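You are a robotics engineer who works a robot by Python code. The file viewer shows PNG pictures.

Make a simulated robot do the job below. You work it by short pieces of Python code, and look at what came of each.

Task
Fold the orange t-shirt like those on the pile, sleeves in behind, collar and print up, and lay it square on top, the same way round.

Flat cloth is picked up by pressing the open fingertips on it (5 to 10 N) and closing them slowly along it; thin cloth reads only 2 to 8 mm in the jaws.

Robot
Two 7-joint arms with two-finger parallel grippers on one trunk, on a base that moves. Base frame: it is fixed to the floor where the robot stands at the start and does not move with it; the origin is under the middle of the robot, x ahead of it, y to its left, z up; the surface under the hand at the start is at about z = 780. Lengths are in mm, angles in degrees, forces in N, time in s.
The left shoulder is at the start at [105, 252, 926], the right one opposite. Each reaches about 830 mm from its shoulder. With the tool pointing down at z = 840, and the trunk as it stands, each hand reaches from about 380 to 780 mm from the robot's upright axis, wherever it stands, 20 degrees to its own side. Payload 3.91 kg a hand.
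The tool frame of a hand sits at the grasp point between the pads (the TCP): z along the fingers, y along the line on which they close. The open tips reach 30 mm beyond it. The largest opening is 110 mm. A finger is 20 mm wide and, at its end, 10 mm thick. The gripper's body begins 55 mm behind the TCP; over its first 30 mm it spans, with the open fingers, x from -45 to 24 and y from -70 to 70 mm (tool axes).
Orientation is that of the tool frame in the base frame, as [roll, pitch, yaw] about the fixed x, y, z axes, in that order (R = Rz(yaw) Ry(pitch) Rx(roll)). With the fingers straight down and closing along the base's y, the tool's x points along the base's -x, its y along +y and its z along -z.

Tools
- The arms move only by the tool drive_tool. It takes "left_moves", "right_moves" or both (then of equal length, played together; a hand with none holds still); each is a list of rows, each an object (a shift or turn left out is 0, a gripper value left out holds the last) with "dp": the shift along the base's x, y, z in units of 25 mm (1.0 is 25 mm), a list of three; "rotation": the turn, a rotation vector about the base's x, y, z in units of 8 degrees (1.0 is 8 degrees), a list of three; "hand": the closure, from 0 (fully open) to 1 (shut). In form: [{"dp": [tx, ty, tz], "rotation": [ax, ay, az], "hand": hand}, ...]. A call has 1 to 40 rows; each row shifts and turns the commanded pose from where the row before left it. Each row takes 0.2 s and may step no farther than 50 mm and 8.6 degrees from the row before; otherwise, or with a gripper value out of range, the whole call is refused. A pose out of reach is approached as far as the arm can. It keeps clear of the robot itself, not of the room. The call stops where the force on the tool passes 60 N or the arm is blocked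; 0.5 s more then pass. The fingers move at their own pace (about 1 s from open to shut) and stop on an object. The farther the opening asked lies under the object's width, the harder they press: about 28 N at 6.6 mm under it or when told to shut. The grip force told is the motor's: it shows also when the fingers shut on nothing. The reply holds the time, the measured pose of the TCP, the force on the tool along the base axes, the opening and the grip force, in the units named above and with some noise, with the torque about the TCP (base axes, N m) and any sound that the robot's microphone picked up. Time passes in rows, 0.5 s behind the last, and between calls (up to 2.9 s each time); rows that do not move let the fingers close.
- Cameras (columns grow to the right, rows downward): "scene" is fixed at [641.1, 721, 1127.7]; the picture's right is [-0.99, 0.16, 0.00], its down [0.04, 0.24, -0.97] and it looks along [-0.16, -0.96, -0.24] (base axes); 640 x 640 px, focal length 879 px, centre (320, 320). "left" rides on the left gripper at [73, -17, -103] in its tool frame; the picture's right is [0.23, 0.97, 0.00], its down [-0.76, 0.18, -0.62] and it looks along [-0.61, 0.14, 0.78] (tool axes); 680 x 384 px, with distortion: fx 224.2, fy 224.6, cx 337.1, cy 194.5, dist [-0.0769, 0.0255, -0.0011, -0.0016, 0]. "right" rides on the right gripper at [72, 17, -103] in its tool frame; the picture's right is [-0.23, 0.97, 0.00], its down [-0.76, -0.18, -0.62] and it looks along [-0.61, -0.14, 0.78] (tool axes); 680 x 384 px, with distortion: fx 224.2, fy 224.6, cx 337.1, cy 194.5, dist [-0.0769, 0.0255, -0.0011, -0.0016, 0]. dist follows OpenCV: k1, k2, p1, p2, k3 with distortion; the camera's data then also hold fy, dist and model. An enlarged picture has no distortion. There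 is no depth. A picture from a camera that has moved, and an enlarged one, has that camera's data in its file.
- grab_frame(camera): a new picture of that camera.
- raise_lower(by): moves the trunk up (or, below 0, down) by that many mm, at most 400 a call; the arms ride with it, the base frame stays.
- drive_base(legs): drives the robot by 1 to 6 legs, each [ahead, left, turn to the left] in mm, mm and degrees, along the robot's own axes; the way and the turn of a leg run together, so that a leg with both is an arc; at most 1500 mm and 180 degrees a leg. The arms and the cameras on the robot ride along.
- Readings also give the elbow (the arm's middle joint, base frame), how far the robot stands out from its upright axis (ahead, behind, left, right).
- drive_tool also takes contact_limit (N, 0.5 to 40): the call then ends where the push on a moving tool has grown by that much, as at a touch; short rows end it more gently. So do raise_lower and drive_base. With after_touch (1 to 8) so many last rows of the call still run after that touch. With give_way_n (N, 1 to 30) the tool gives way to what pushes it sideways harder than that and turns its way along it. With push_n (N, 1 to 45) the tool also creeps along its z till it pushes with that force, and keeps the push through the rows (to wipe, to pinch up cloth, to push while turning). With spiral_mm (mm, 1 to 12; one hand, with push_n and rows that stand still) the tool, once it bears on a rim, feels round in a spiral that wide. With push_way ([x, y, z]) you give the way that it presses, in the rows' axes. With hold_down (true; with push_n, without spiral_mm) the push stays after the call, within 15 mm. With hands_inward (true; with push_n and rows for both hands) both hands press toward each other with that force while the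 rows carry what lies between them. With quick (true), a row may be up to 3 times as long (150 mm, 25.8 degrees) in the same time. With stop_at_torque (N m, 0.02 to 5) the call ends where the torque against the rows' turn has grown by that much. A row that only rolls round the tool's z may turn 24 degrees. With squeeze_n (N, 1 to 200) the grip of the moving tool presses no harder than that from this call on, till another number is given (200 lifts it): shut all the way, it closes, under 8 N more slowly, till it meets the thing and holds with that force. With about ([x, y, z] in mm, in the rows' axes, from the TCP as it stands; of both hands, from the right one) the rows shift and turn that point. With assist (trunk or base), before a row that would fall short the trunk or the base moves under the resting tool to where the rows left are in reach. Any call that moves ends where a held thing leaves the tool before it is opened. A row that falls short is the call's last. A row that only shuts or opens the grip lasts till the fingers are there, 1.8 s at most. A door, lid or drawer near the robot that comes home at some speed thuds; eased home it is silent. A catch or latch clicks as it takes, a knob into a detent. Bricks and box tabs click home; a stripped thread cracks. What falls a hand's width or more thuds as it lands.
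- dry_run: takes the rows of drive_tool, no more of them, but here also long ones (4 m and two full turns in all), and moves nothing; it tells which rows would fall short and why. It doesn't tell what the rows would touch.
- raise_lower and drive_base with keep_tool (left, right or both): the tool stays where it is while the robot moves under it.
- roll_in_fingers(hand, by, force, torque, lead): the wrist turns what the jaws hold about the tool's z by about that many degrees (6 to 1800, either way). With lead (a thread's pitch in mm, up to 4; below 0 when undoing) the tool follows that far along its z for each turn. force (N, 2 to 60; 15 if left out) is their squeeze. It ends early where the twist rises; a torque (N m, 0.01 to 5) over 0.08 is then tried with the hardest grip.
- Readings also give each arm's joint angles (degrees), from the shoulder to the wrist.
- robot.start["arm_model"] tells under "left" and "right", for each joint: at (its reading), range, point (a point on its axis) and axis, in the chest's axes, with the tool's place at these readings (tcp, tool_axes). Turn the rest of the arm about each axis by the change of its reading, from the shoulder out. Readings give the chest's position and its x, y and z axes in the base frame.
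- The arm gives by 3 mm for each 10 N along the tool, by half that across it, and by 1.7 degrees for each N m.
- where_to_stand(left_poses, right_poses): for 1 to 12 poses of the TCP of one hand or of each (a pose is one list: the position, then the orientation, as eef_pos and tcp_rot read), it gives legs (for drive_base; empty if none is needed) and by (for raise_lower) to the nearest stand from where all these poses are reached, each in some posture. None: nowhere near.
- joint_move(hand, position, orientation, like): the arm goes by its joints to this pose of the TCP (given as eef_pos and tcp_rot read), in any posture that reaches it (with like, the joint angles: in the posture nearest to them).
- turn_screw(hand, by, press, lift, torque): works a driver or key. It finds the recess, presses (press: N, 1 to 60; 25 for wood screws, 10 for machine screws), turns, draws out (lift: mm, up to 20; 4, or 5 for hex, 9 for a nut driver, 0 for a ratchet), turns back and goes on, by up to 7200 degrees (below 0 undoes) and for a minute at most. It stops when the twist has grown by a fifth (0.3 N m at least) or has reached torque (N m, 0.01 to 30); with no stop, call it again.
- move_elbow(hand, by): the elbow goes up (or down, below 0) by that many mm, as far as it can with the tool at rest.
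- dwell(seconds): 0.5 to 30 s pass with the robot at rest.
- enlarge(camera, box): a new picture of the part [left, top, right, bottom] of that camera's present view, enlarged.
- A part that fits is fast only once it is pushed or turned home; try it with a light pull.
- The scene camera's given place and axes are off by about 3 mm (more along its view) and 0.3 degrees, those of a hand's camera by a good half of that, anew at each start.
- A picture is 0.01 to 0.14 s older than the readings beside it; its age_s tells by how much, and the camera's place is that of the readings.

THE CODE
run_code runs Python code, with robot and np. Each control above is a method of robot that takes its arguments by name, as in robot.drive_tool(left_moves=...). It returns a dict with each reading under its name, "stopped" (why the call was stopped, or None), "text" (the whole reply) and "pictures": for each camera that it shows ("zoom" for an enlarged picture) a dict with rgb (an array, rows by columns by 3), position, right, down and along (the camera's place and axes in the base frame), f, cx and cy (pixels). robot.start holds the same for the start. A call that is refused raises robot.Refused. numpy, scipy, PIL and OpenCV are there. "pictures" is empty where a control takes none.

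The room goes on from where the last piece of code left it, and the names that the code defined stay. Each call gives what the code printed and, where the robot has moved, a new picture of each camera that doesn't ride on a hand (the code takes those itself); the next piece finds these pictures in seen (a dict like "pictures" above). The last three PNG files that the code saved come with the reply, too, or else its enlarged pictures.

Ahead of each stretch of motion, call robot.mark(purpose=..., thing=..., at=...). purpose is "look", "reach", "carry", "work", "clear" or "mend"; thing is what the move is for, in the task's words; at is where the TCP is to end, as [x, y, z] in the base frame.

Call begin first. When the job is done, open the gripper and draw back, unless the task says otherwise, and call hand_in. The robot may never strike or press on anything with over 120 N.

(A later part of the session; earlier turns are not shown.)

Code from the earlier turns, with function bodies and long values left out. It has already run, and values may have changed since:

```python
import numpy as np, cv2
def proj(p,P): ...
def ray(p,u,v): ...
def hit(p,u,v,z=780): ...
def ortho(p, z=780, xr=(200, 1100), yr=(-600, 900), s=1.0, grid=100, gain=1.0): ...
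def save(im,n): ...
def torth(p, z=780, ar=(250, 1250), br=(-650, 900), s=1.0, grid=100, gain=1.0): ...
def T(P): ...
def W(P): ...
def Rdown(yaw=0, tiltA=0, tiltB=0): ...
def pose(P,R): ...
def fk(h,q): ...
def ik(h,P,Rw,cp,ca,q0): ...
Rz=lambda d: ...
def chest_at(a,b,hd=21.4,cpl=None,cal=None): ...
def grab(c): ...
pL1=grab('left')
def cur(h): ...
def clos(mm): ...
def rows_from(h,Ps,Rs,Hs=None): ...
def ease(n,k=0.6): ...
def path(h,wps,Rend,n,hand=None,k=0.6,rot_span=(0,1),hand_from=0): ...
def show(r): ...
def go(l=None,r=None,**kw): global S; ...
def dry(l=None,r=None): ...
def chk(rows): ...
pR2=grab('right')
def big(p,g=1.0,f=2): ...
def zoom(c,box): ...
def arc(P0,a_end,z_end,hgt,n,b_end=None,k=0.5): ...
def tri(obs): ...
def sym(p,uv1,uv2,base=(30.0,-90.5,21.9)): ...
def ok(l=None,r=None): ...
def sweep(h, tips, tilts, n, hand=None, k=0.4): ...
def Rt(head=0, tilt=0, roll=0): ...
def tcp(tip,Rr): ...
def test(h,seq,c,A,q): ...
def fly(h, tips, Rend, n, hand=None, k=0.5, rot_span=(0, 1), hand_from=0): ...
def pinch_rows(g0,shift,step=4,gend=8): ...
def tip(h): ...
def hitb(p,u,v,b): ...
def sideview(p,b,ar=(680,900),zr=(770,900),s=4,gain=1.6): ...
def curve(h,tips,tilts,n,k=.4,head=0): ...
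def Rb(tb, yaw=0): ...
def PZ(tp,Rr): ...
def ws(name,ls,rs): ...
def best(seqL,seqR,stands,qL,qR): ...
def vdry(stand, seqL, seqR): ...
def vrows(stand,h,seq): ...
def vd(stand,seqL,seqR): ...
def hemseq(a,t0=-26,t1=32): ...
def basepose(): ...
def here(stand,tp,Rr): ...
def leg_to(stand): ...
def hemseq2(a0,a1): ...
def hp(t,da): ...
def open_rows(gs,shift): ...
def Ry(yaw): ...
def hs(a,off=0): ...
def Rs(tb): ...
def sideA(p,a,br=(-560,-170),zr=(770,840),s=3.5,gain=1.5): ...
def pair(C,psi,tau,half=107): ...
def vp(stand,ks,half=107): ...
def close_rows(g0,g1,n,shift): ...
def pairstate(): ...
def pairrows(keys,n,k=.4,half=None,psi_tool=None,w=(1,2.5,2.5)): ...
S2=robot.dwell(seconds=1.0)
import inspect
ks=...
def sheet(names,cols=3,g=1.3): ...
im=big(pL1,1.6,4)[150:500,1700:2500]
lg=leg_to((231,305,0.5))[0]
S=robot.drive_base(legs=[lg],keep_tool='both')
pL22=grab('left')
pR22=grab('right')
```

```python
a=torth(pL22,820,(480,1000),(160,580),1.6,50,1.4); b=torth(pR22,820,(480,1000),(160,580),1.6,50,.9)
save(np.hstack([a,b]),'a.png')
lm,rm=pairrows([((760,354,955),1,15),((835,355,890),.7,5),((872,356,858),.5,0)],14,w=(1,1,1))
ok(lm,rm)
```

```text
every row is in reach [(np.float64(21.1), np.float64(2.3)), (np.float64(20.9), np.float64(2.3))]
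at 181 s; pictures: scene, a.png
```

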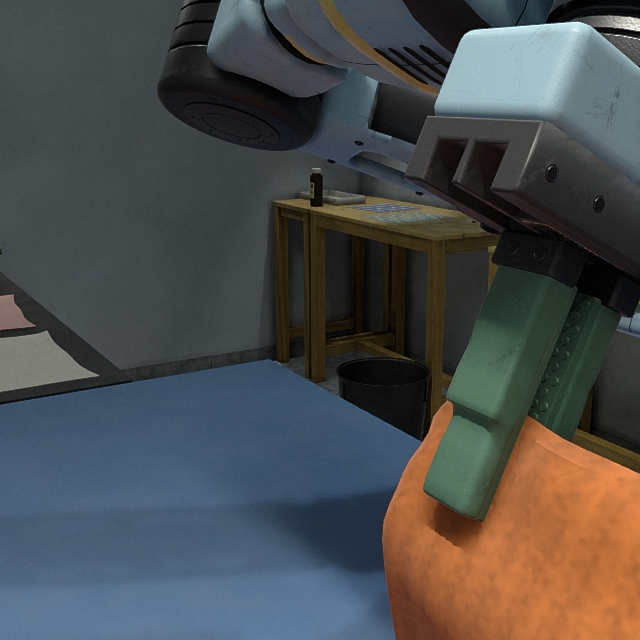

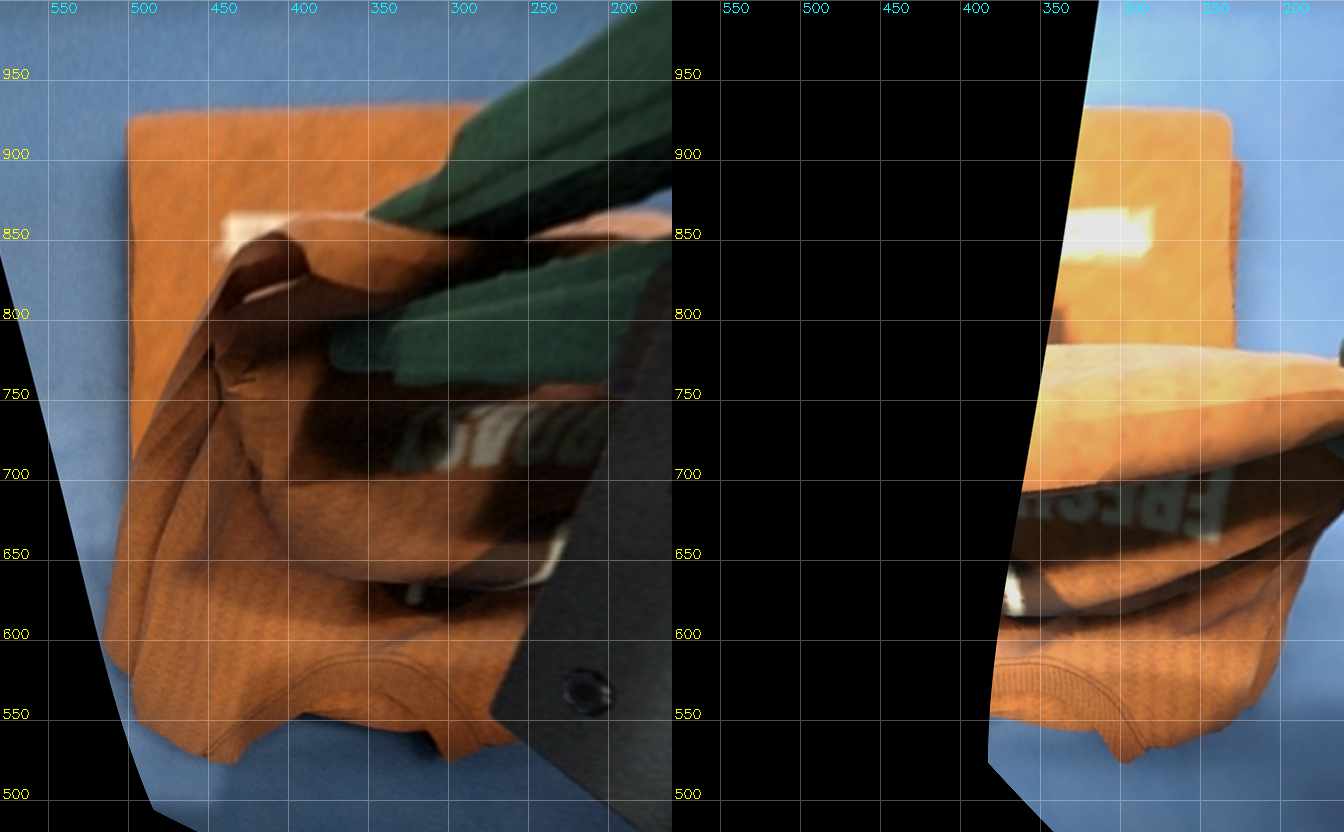

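```python
lm,rm=pairrows([((760,356,955),1,15),((835,358,890),.7,5),((875,359,858),.5,0)],14,w=(1,1,1))
if ok(lm,rm):
    go(lm,rm); print(pairstate())
    pL23=grab('left'); pR23=grab('right')
    save(big(pL23,1.3,2),'l.png'); save(big(pR23,.9,2),'r.png')
    a=torth(pL23,830,(480,1000),(160,580),1.6,50,1.4); b=torth(pR23,830,(480,1000),(160,580),1.6,50,.9)
    save(np.hstack([a,b]),'a.png')
```

```text
every row is in reach [(np.float64(21.3), np.float64(2.3)), (np.float64(21.1), np.float64(2.3))]
left [874.4 466.2 887.9] z-axis [ 0.002  0.002 -1.   ] y-axis [1.    0.012 0.002] F [-1.0, -0.7, 0.3] Tq [0.05, -0.08, 0.04] gap 7.9 11.3 q [126.0, 21.5, -87.4, 65.2, 90.5, -94.1, -46.1] elb [ 630.  654. 1055.]
right [875.4 251.8 888.1] z-axis [ 0.    -0.002 -1.   ] y-axis [1.    0.009 0.   ] F [-0.3, -0.2, 0.3] Tq [0.02, -0.01, 0.0] gap 7.6 15.0 q [126.0, 7.3, -87.1, 55.0, -89.9, 94.1, -42.3] elb [ 649.   44. 1056.]
base [233.9 303.    0. ] 22.0 chest [ 296.  306. 1052.] t 184.6 stopped None
["left joints allow a turn about the tool's z of: [120.0, -220.0]", "right joints allow a turn about the tool's z of: [210.0, -130.0]", 'stops so far: 1']
(array([874.94282088, 359.01552474, 858.00006854]), np.float64(0.26845929476763786), np.float64(0.14142132034280472), np.float64(107.23618034842076))
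at 185 s; pictures: scene, l.png, r.png, a.png
```

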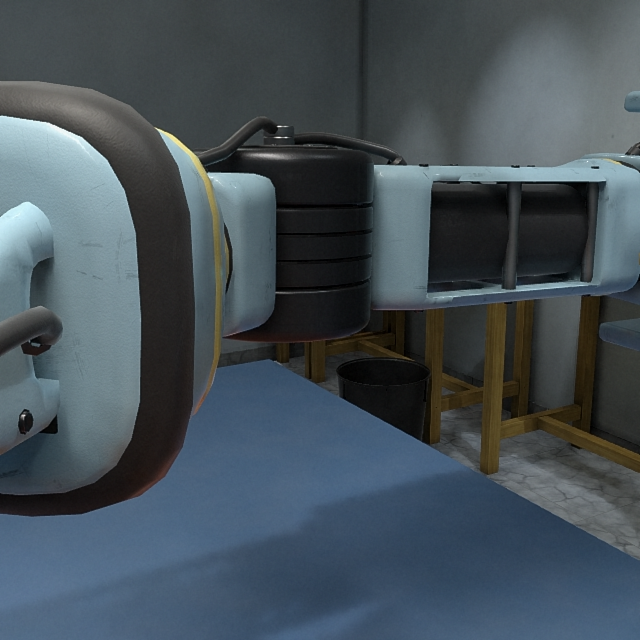

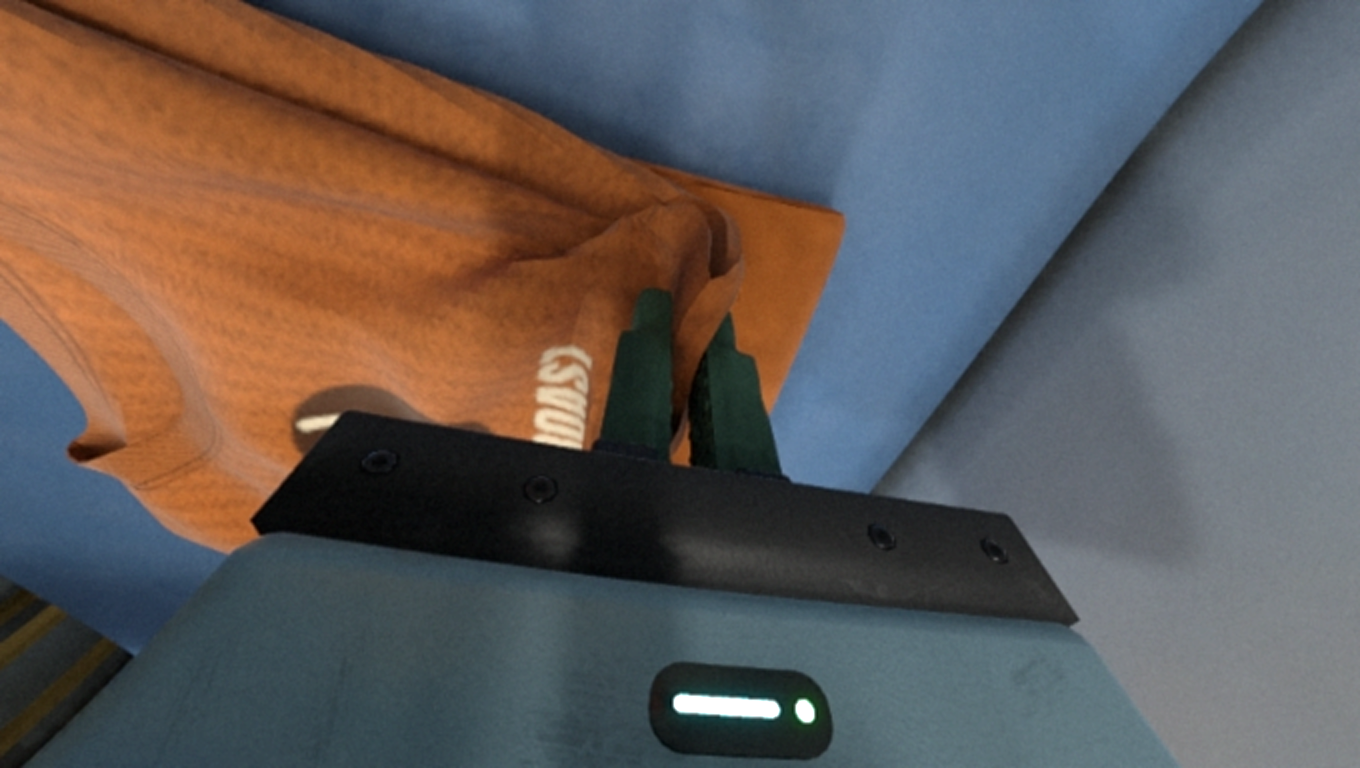

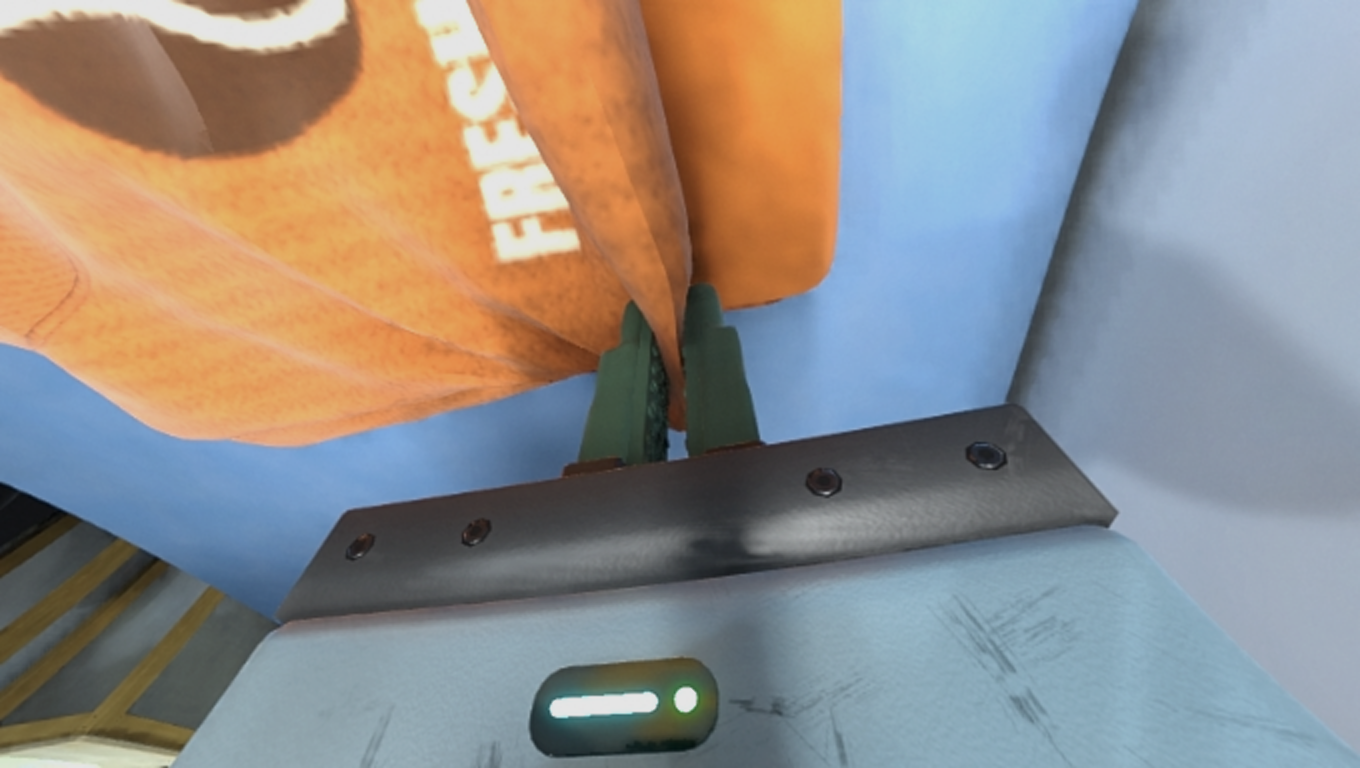

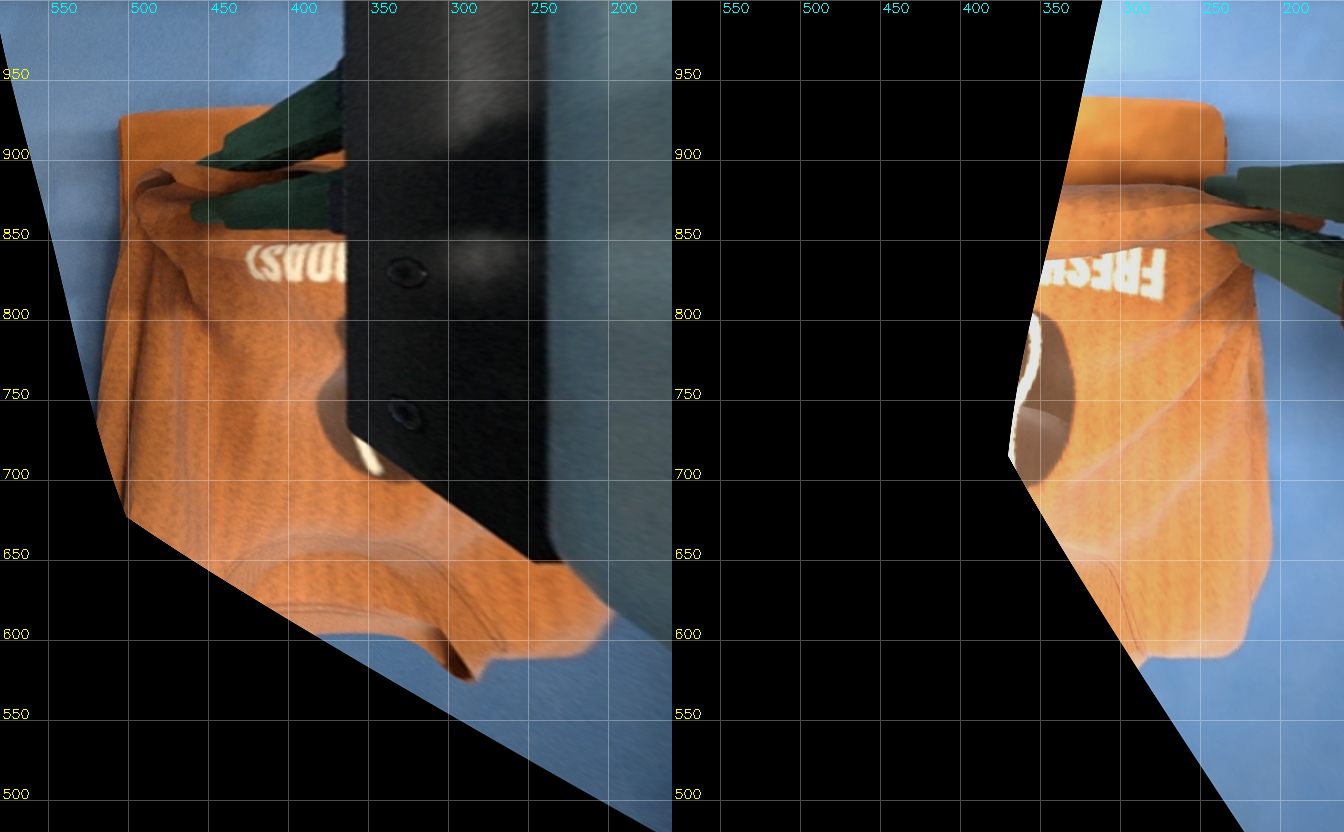

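```python
ims=[]
for nme in ['pL0','pL12','pL14','pL15']:
    im=torth(globals()[nme],820,(520,980),(180,540),1.3,50,1.5); cv2.putText(im,nme,(60,40),0,.7,(0,255,0),2); ims.append(im)
save(np.hstack(ims[:2]),'a.png'); save(np.hstack(ims[2:]),'b.png')
print('right collar junction', tri([(pL23,133/2,487/2),(pR23,35/2,349/2)]))
for z in (820,830,840): print(z,'tip',T(hit(pL23,68/2,453/2,z)).round(),'bean near',T(hit(pL23,294/2,425/2,z)).round(), T(hit(pR23,0,70/2,z)).round())
```

```text
right collar junction (array([613., 286., 842.]), [0.4, 0.5])
820 tip [558. 276. 820.] bean near [693. 333. 820.] [684. 362. 820.]
830 tip [576. 291. 830.] bean near [703. 345. 830.] [697. 359. 830.]
840 tip [593. 307. 840.] bean near [712. 357. 840.] [709. 357. 840.]
at 185 s; pictures: a.png, b.png
```

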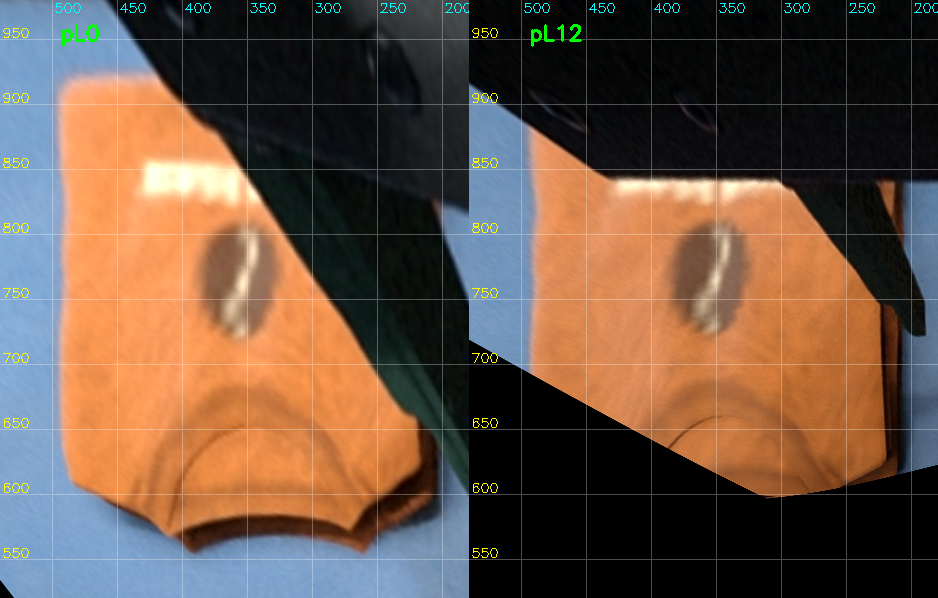

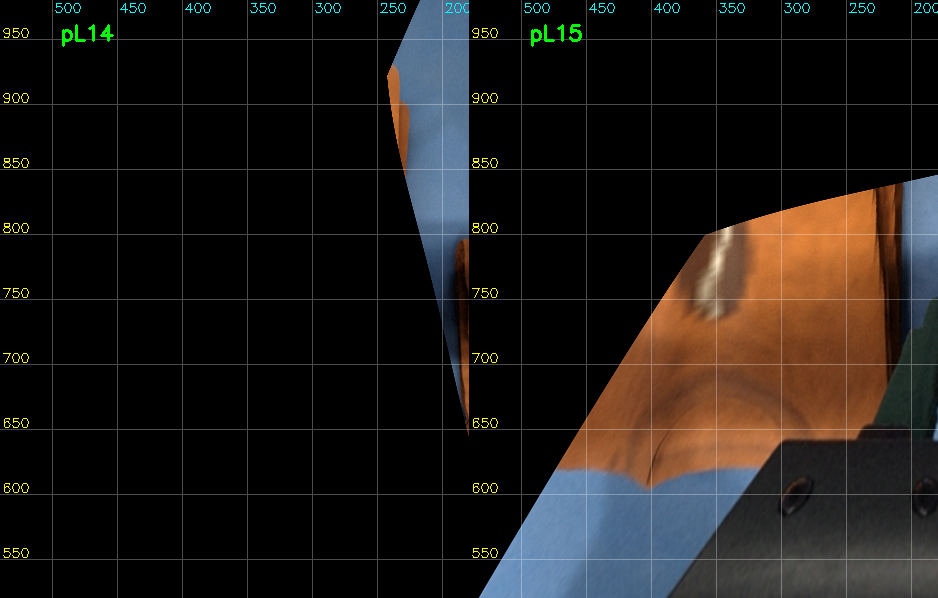

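```python
lm,rm=pairrows([((888,355,842),.5,0)],4,w=(1,1,1))
if ok(lm,rm):
    go(lm,rm); print(pairstate())
    pL24=grab('left'); pR24=grab('right')
    save(big(pL24,1.3,2),'l.png'); save(big(pR24,.9,2),'r.png')
    a=torth(pL24,837,(520,1000),(160,580),1.6,50,1.4); b=torth(pR24,837,(520,1000),(160,580),1.6,50,.9)
    save(np.hstack([a,b]),'a.png')
```

```text
every row is in reach [(np.float64(6.1), np.float64(0.2)), (np.float64(6.2), np.float64(0.1))]
left [886.7 462.1 871.9] z-axis [ 0.002  0.002 -1.   ] y-axis [1.    0.003 0.002] F [-1.5, -0.2, 0.8] Tq [0.0, -0.11, 0.04] gap 7.9 12.1 q [124.5, 18.9, -87.7, 60.2, 89.4, -92.8, -49.0] elb [ 635.  639. 1047.]
right [888.7 248.5 872.1] z-axis [-0.002 -0.002 -1.   ] y-axis [ 1.     0.009 -0.002] F [-0.9, -0.4, 0.5] Tq [0.04, -0.02, -0.01] gap 7.6 15.7 q [124.7, 5.5, -87.7, 49.5, -90.7, 92.7, -45.9] elb [ 650.   55. 1048.]
base [233.9 303.    0. ] 22.0 chest [ 296.  306. 1052.] t 185.9 stopped None
["left joints allow a turn about the tool's z of: [120.0, -220.0]", "right joints allow a turn about the tool's z of: [210.0, -120.0]", 'stops so far: 1']
(array([887.6912139 , 355.29771924, 842.00009139]), np.float64(0.5275875797087366), np.float64(0.14142132033507324), np.float64(106.90171617430634))
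at 186 s; pictures: scene, l.png, r.png, a.png
```

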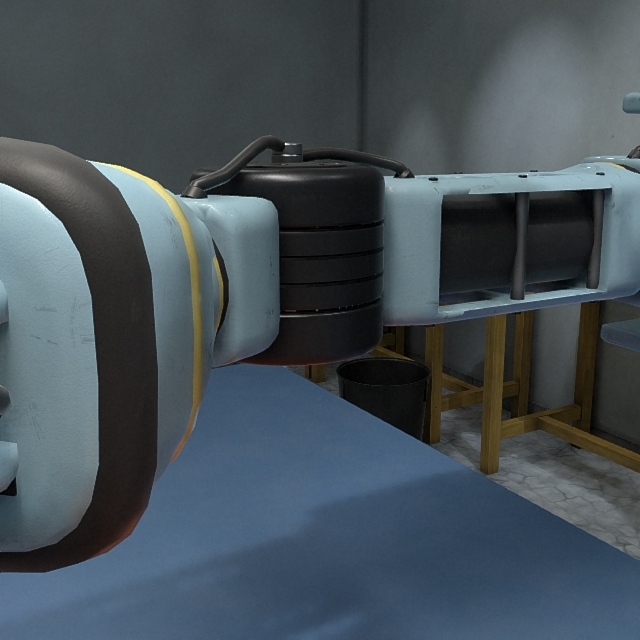

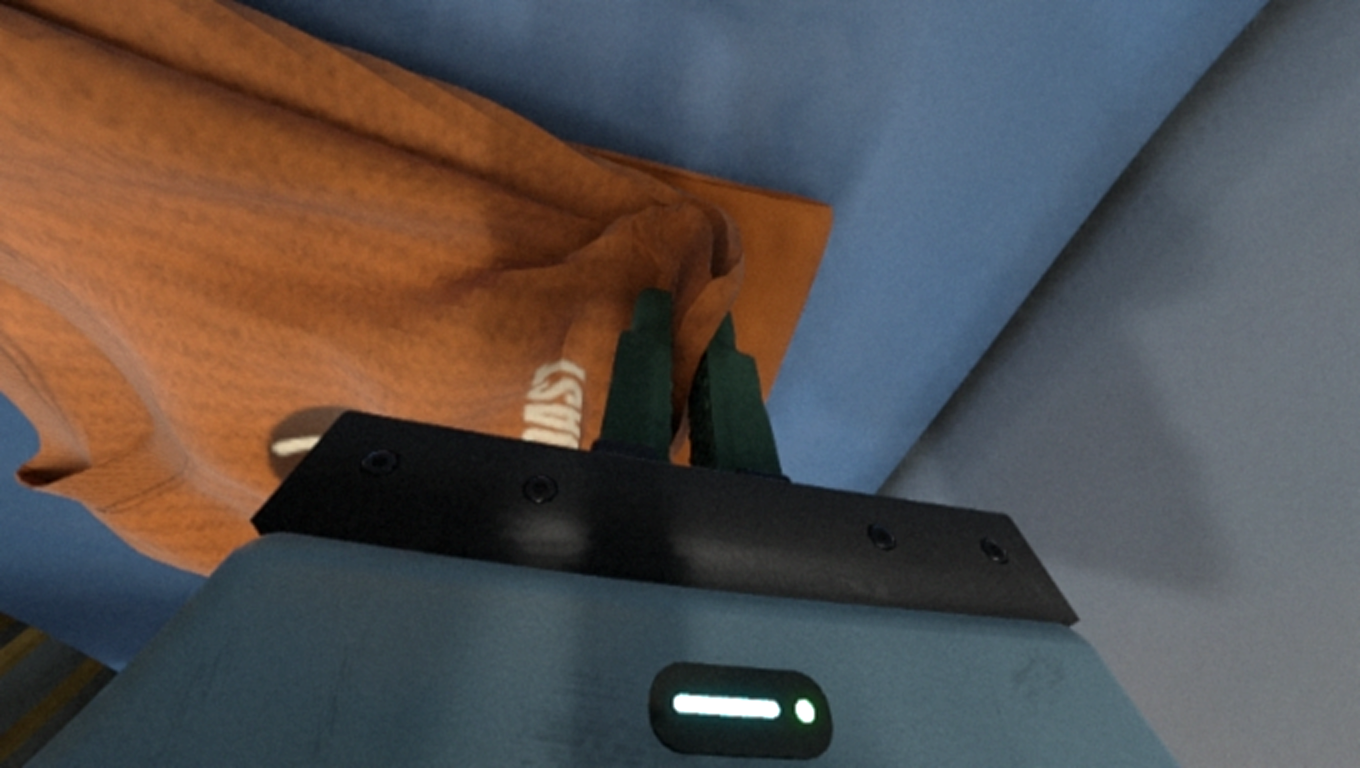

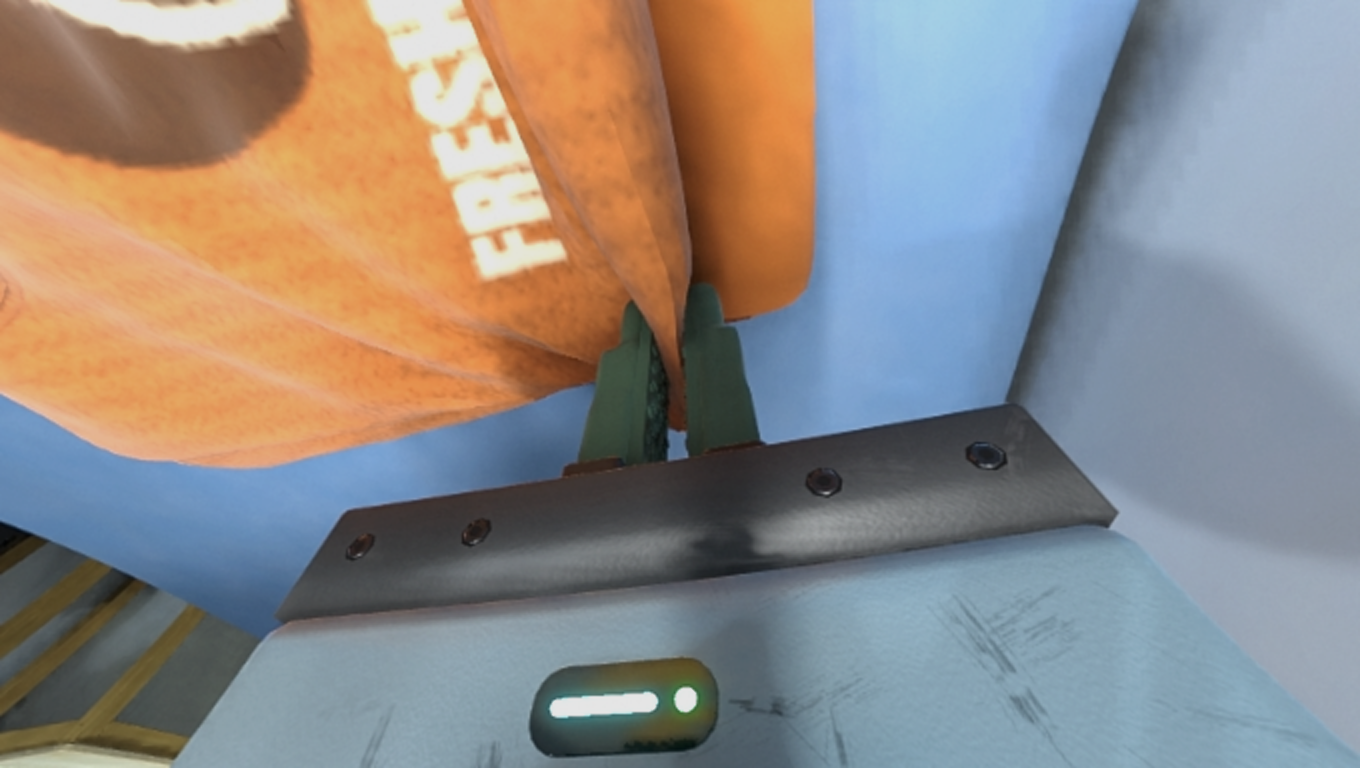

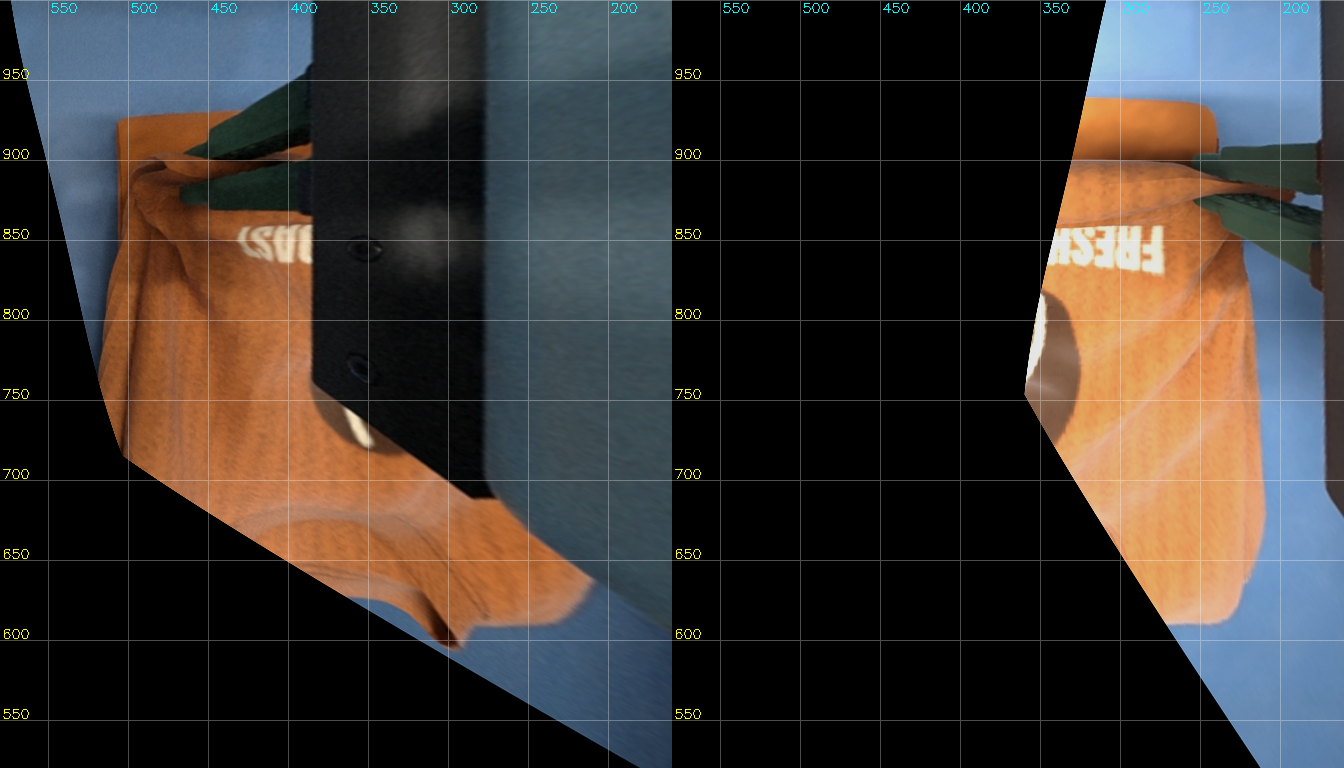

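```python
def near_rows(keys,b=355,psi=.5,half=107):
    out=[]
    for i,h in enumerate(('left','right')):
        Ps=[];Rs_=[];hs=[]
        for (an,zn,tau,g) in keys:
            C=(an+g/2*np.cos(np.radians(tau)),b,zn+g/2*np.sin(np.radians(tau)))
            tp,R_=pair(C,psi,tau,half)[i]; Ps.append(tcp(tp,R_)); Rs_.append(R_); hs.append(clos(g))
        out.append(rows_from(h,Ps,Rs_,hs))
    return out
keys=[(885,844,1,14),(887,846,3,24),(891,846,5,34),(897,845,7,42),(904,844,9,42),(911,842.5,10,42),(917,841,10,42),(920,840,10,42)]
lm,rm=near_rows(keys)
robot.mark(purpose='work',thing='orange t-shirt: lay the fold edge flat on the pile',at=[float(x) for x in W(np.array([936,462,873.]))])
if ok(lm,rm):
    go(lm,rm); print(pairstate())
    pL25=grab('left'); pR25=grab('right')
    save(big(pL25,1.3,2),'l.png'); save(big(pR25,.9,2),'r.png')
    a=torth(pL25,835,(520,1000),(160,580),1.6,50,1.4); b=torth(pR25,835,(520,1000),(160,580),1.6,50,.9)
    save(np.hstack([a,b]),'a.png')
```

```text
every row is in reach [(np.float64(8.9), np.float64(2.0)), (np.float64(8.9), np.float64(2.0))]
left [935.  461.8 873.3] z-axis [ 0.167  0.001 -0.986] y-axis [0.986 0.009 0.167] F [-0.7, -0.3, 0.5] Tq [0.01, -0.07, 0.04] gap 41.8 0.0 q [124.9, 15.5, -88.8, 52.6, 84.3, -84.4, -52.7] elb [ 639.  621. 1049.]
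right [936.6 248.1 873.5] z-axis [ 0.172  0.008 -0.985] y-axis [0.985 0.007 0.172] F [-0.1, -0.3, 0.4] Tq [0.03, 0.01, 0.02] gap 41.8 0.1 q [125.0, 2.2, -88.7, 41.4, -96.0, 84.1, -50.5] elb [ 649.   74. 1050.]
base [233.9 303.    0. ] 22.0 chest [ 296.  306. 1052.] t 188.0 stopped None
["left joints allow a turn about the tool's z of: [120.0, -220.0]", "right joints allow a turn about the tool's z of: [220.0, -120.0]", 'stops so far: 1']
(array([940.85073684, 355.07653842, 843.83377965]), np.float64(0.4777332694936405), np.float64(9.599999999999905), np.float64(106.7645297383806))
at 188 s; pictures: scene, l.png, r.png, a.png
```

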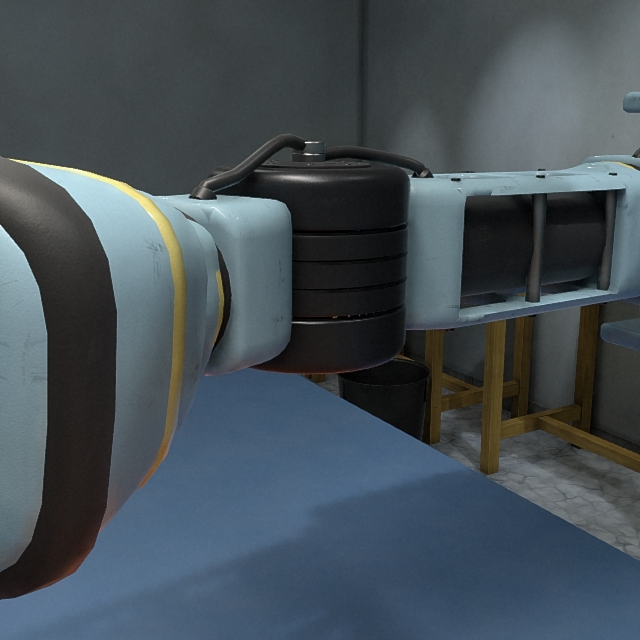

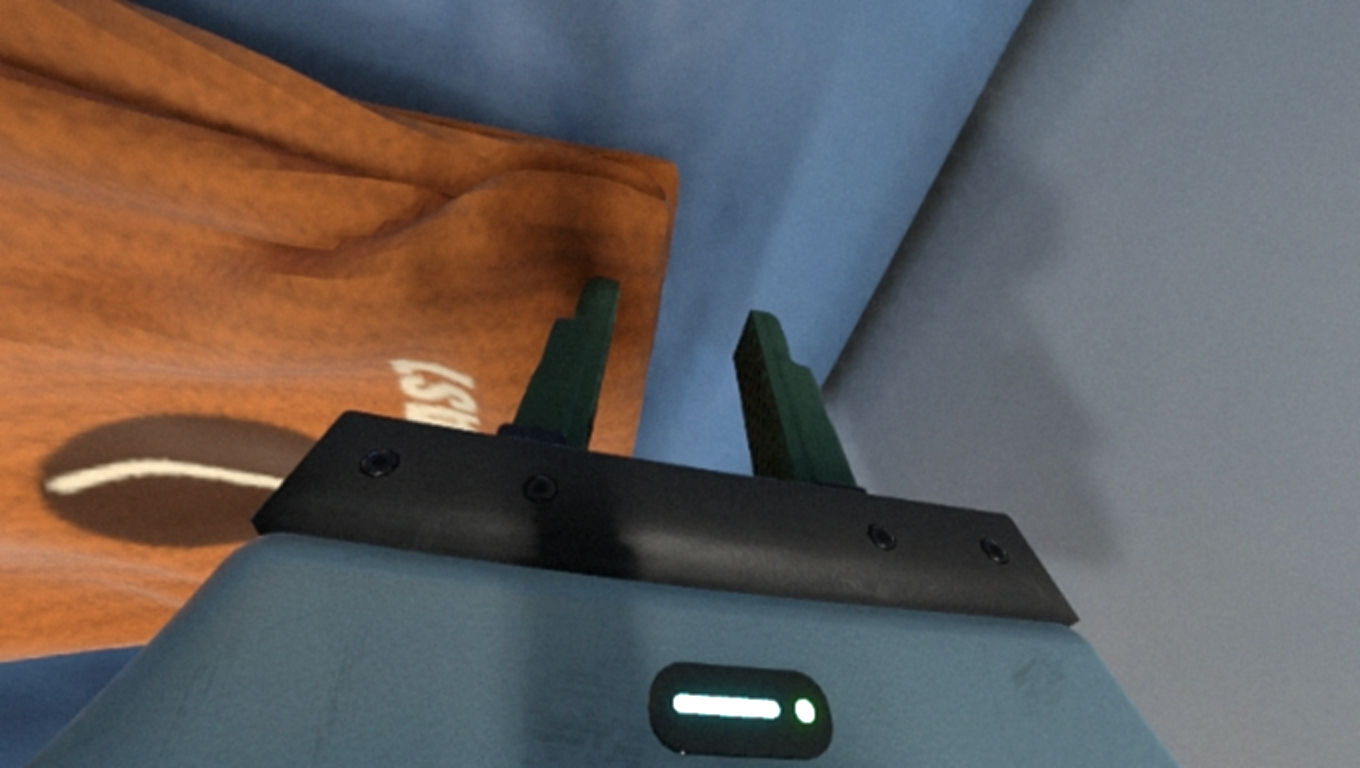

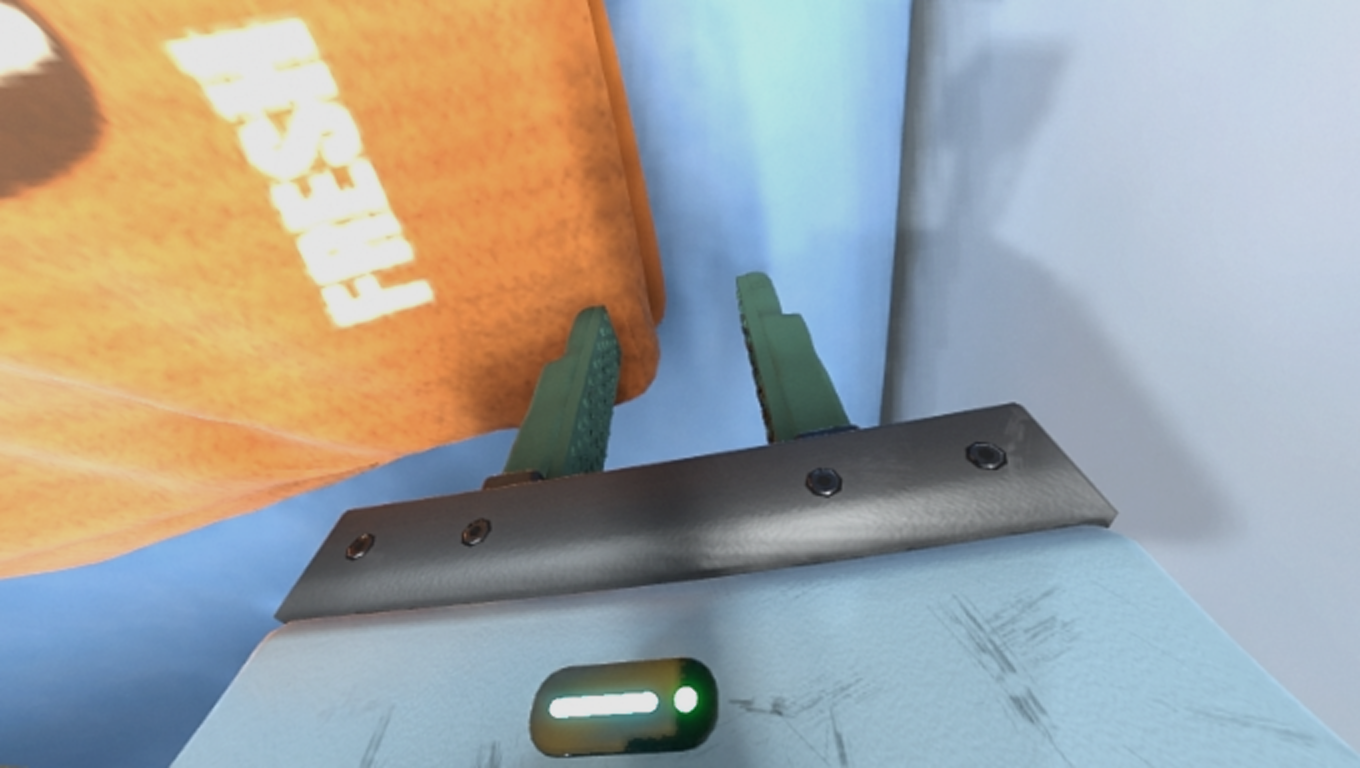

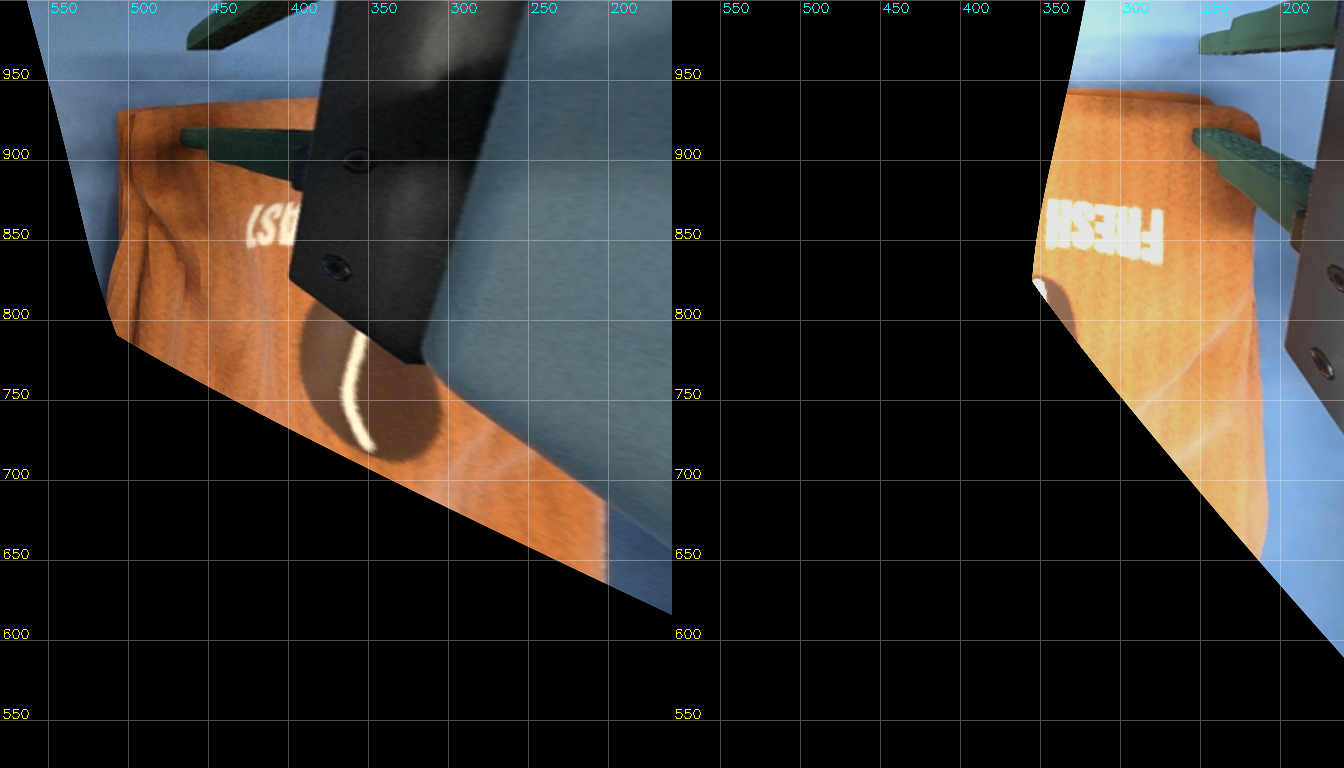

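```python
lm,rm=pairrows([((930,356,890),.5,10),((850,362,990),.5,8),((750,370,1045),.5,5)],12,w=(1,1,1),half=115)
for m in (lm,rm):
    for i,r_ in enumerate(m):
        r_.pop('hand',None)
        if i>=4: r_['hand']=0.0
robot.mark(purpose='clear',thing='orange t-shirt on the pile',at=[float(x) for x in W(np.array([747,485,1075.]))])
if ok(lm,rm):
    go(lm,rm); print(pairstate())
    pL26=grab('left'); pR26=grab('right')
    save(big(pL26,1.3,2),'l.png'); save(big(pR26,.9,2),'r.png')
    a=torth(pL26,835,(520,1000),(160,580),1.6,50,1.4); b=torth(pR26,835,(520,1000),(160,580),1.6,50,.9)
    save(np.hstack([a,b]),'a.png')
```

```text
every row is in reach [(np.float64(30.7), np.float64(0.7)), (np.float64(30.6), np.float64(0.7))]
left [ 746.1  485.3 1074.9] z-axis [ 0.094  0.001 -0.996] y-axis [0.995 0.012 0.094] F [-0.3, 0.0, 0.5] Tq [-0.01, -0.04, 0.03] gap 109.4 0.0 q [147.0, 35.7, -83.7, 94.6, 106.6, -105.3, -27.9] elb [ 572.  730. 1160.]
right [ 748.3  254.2 1074.2] z-axis [ 0.094 -0.003 -0.996] y-axis [0.996 0.009 0.094] F [0.2, -0.2, 0.4] Tq [0.02, 0.03, 0.02] gap 109.8 0.1 q [146.1, 17.6, -82.4, 85.2, -74.4, 104.0, -19.4] elb [ 615.  -17. 1171.]
base [233.9 303.    0. ] 22.0 chest [ 296.  305. 1052.] t 190.9 stopped None
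["left joints allow a turn about the tool's z of: [140.0, -200.0]", "right joints allow a turn about the tool's z of: [200.0, -150.0]", 'stops so far: 1']
(array([ 750.05213498,  369.72287115, 1044.68323204]), np.float64(0.5486793162717163), np.float64(5.40000000000001), np.float64(115.63474465762847))
at 191 s; pictures: scene, l.png, r.png, a.png
```

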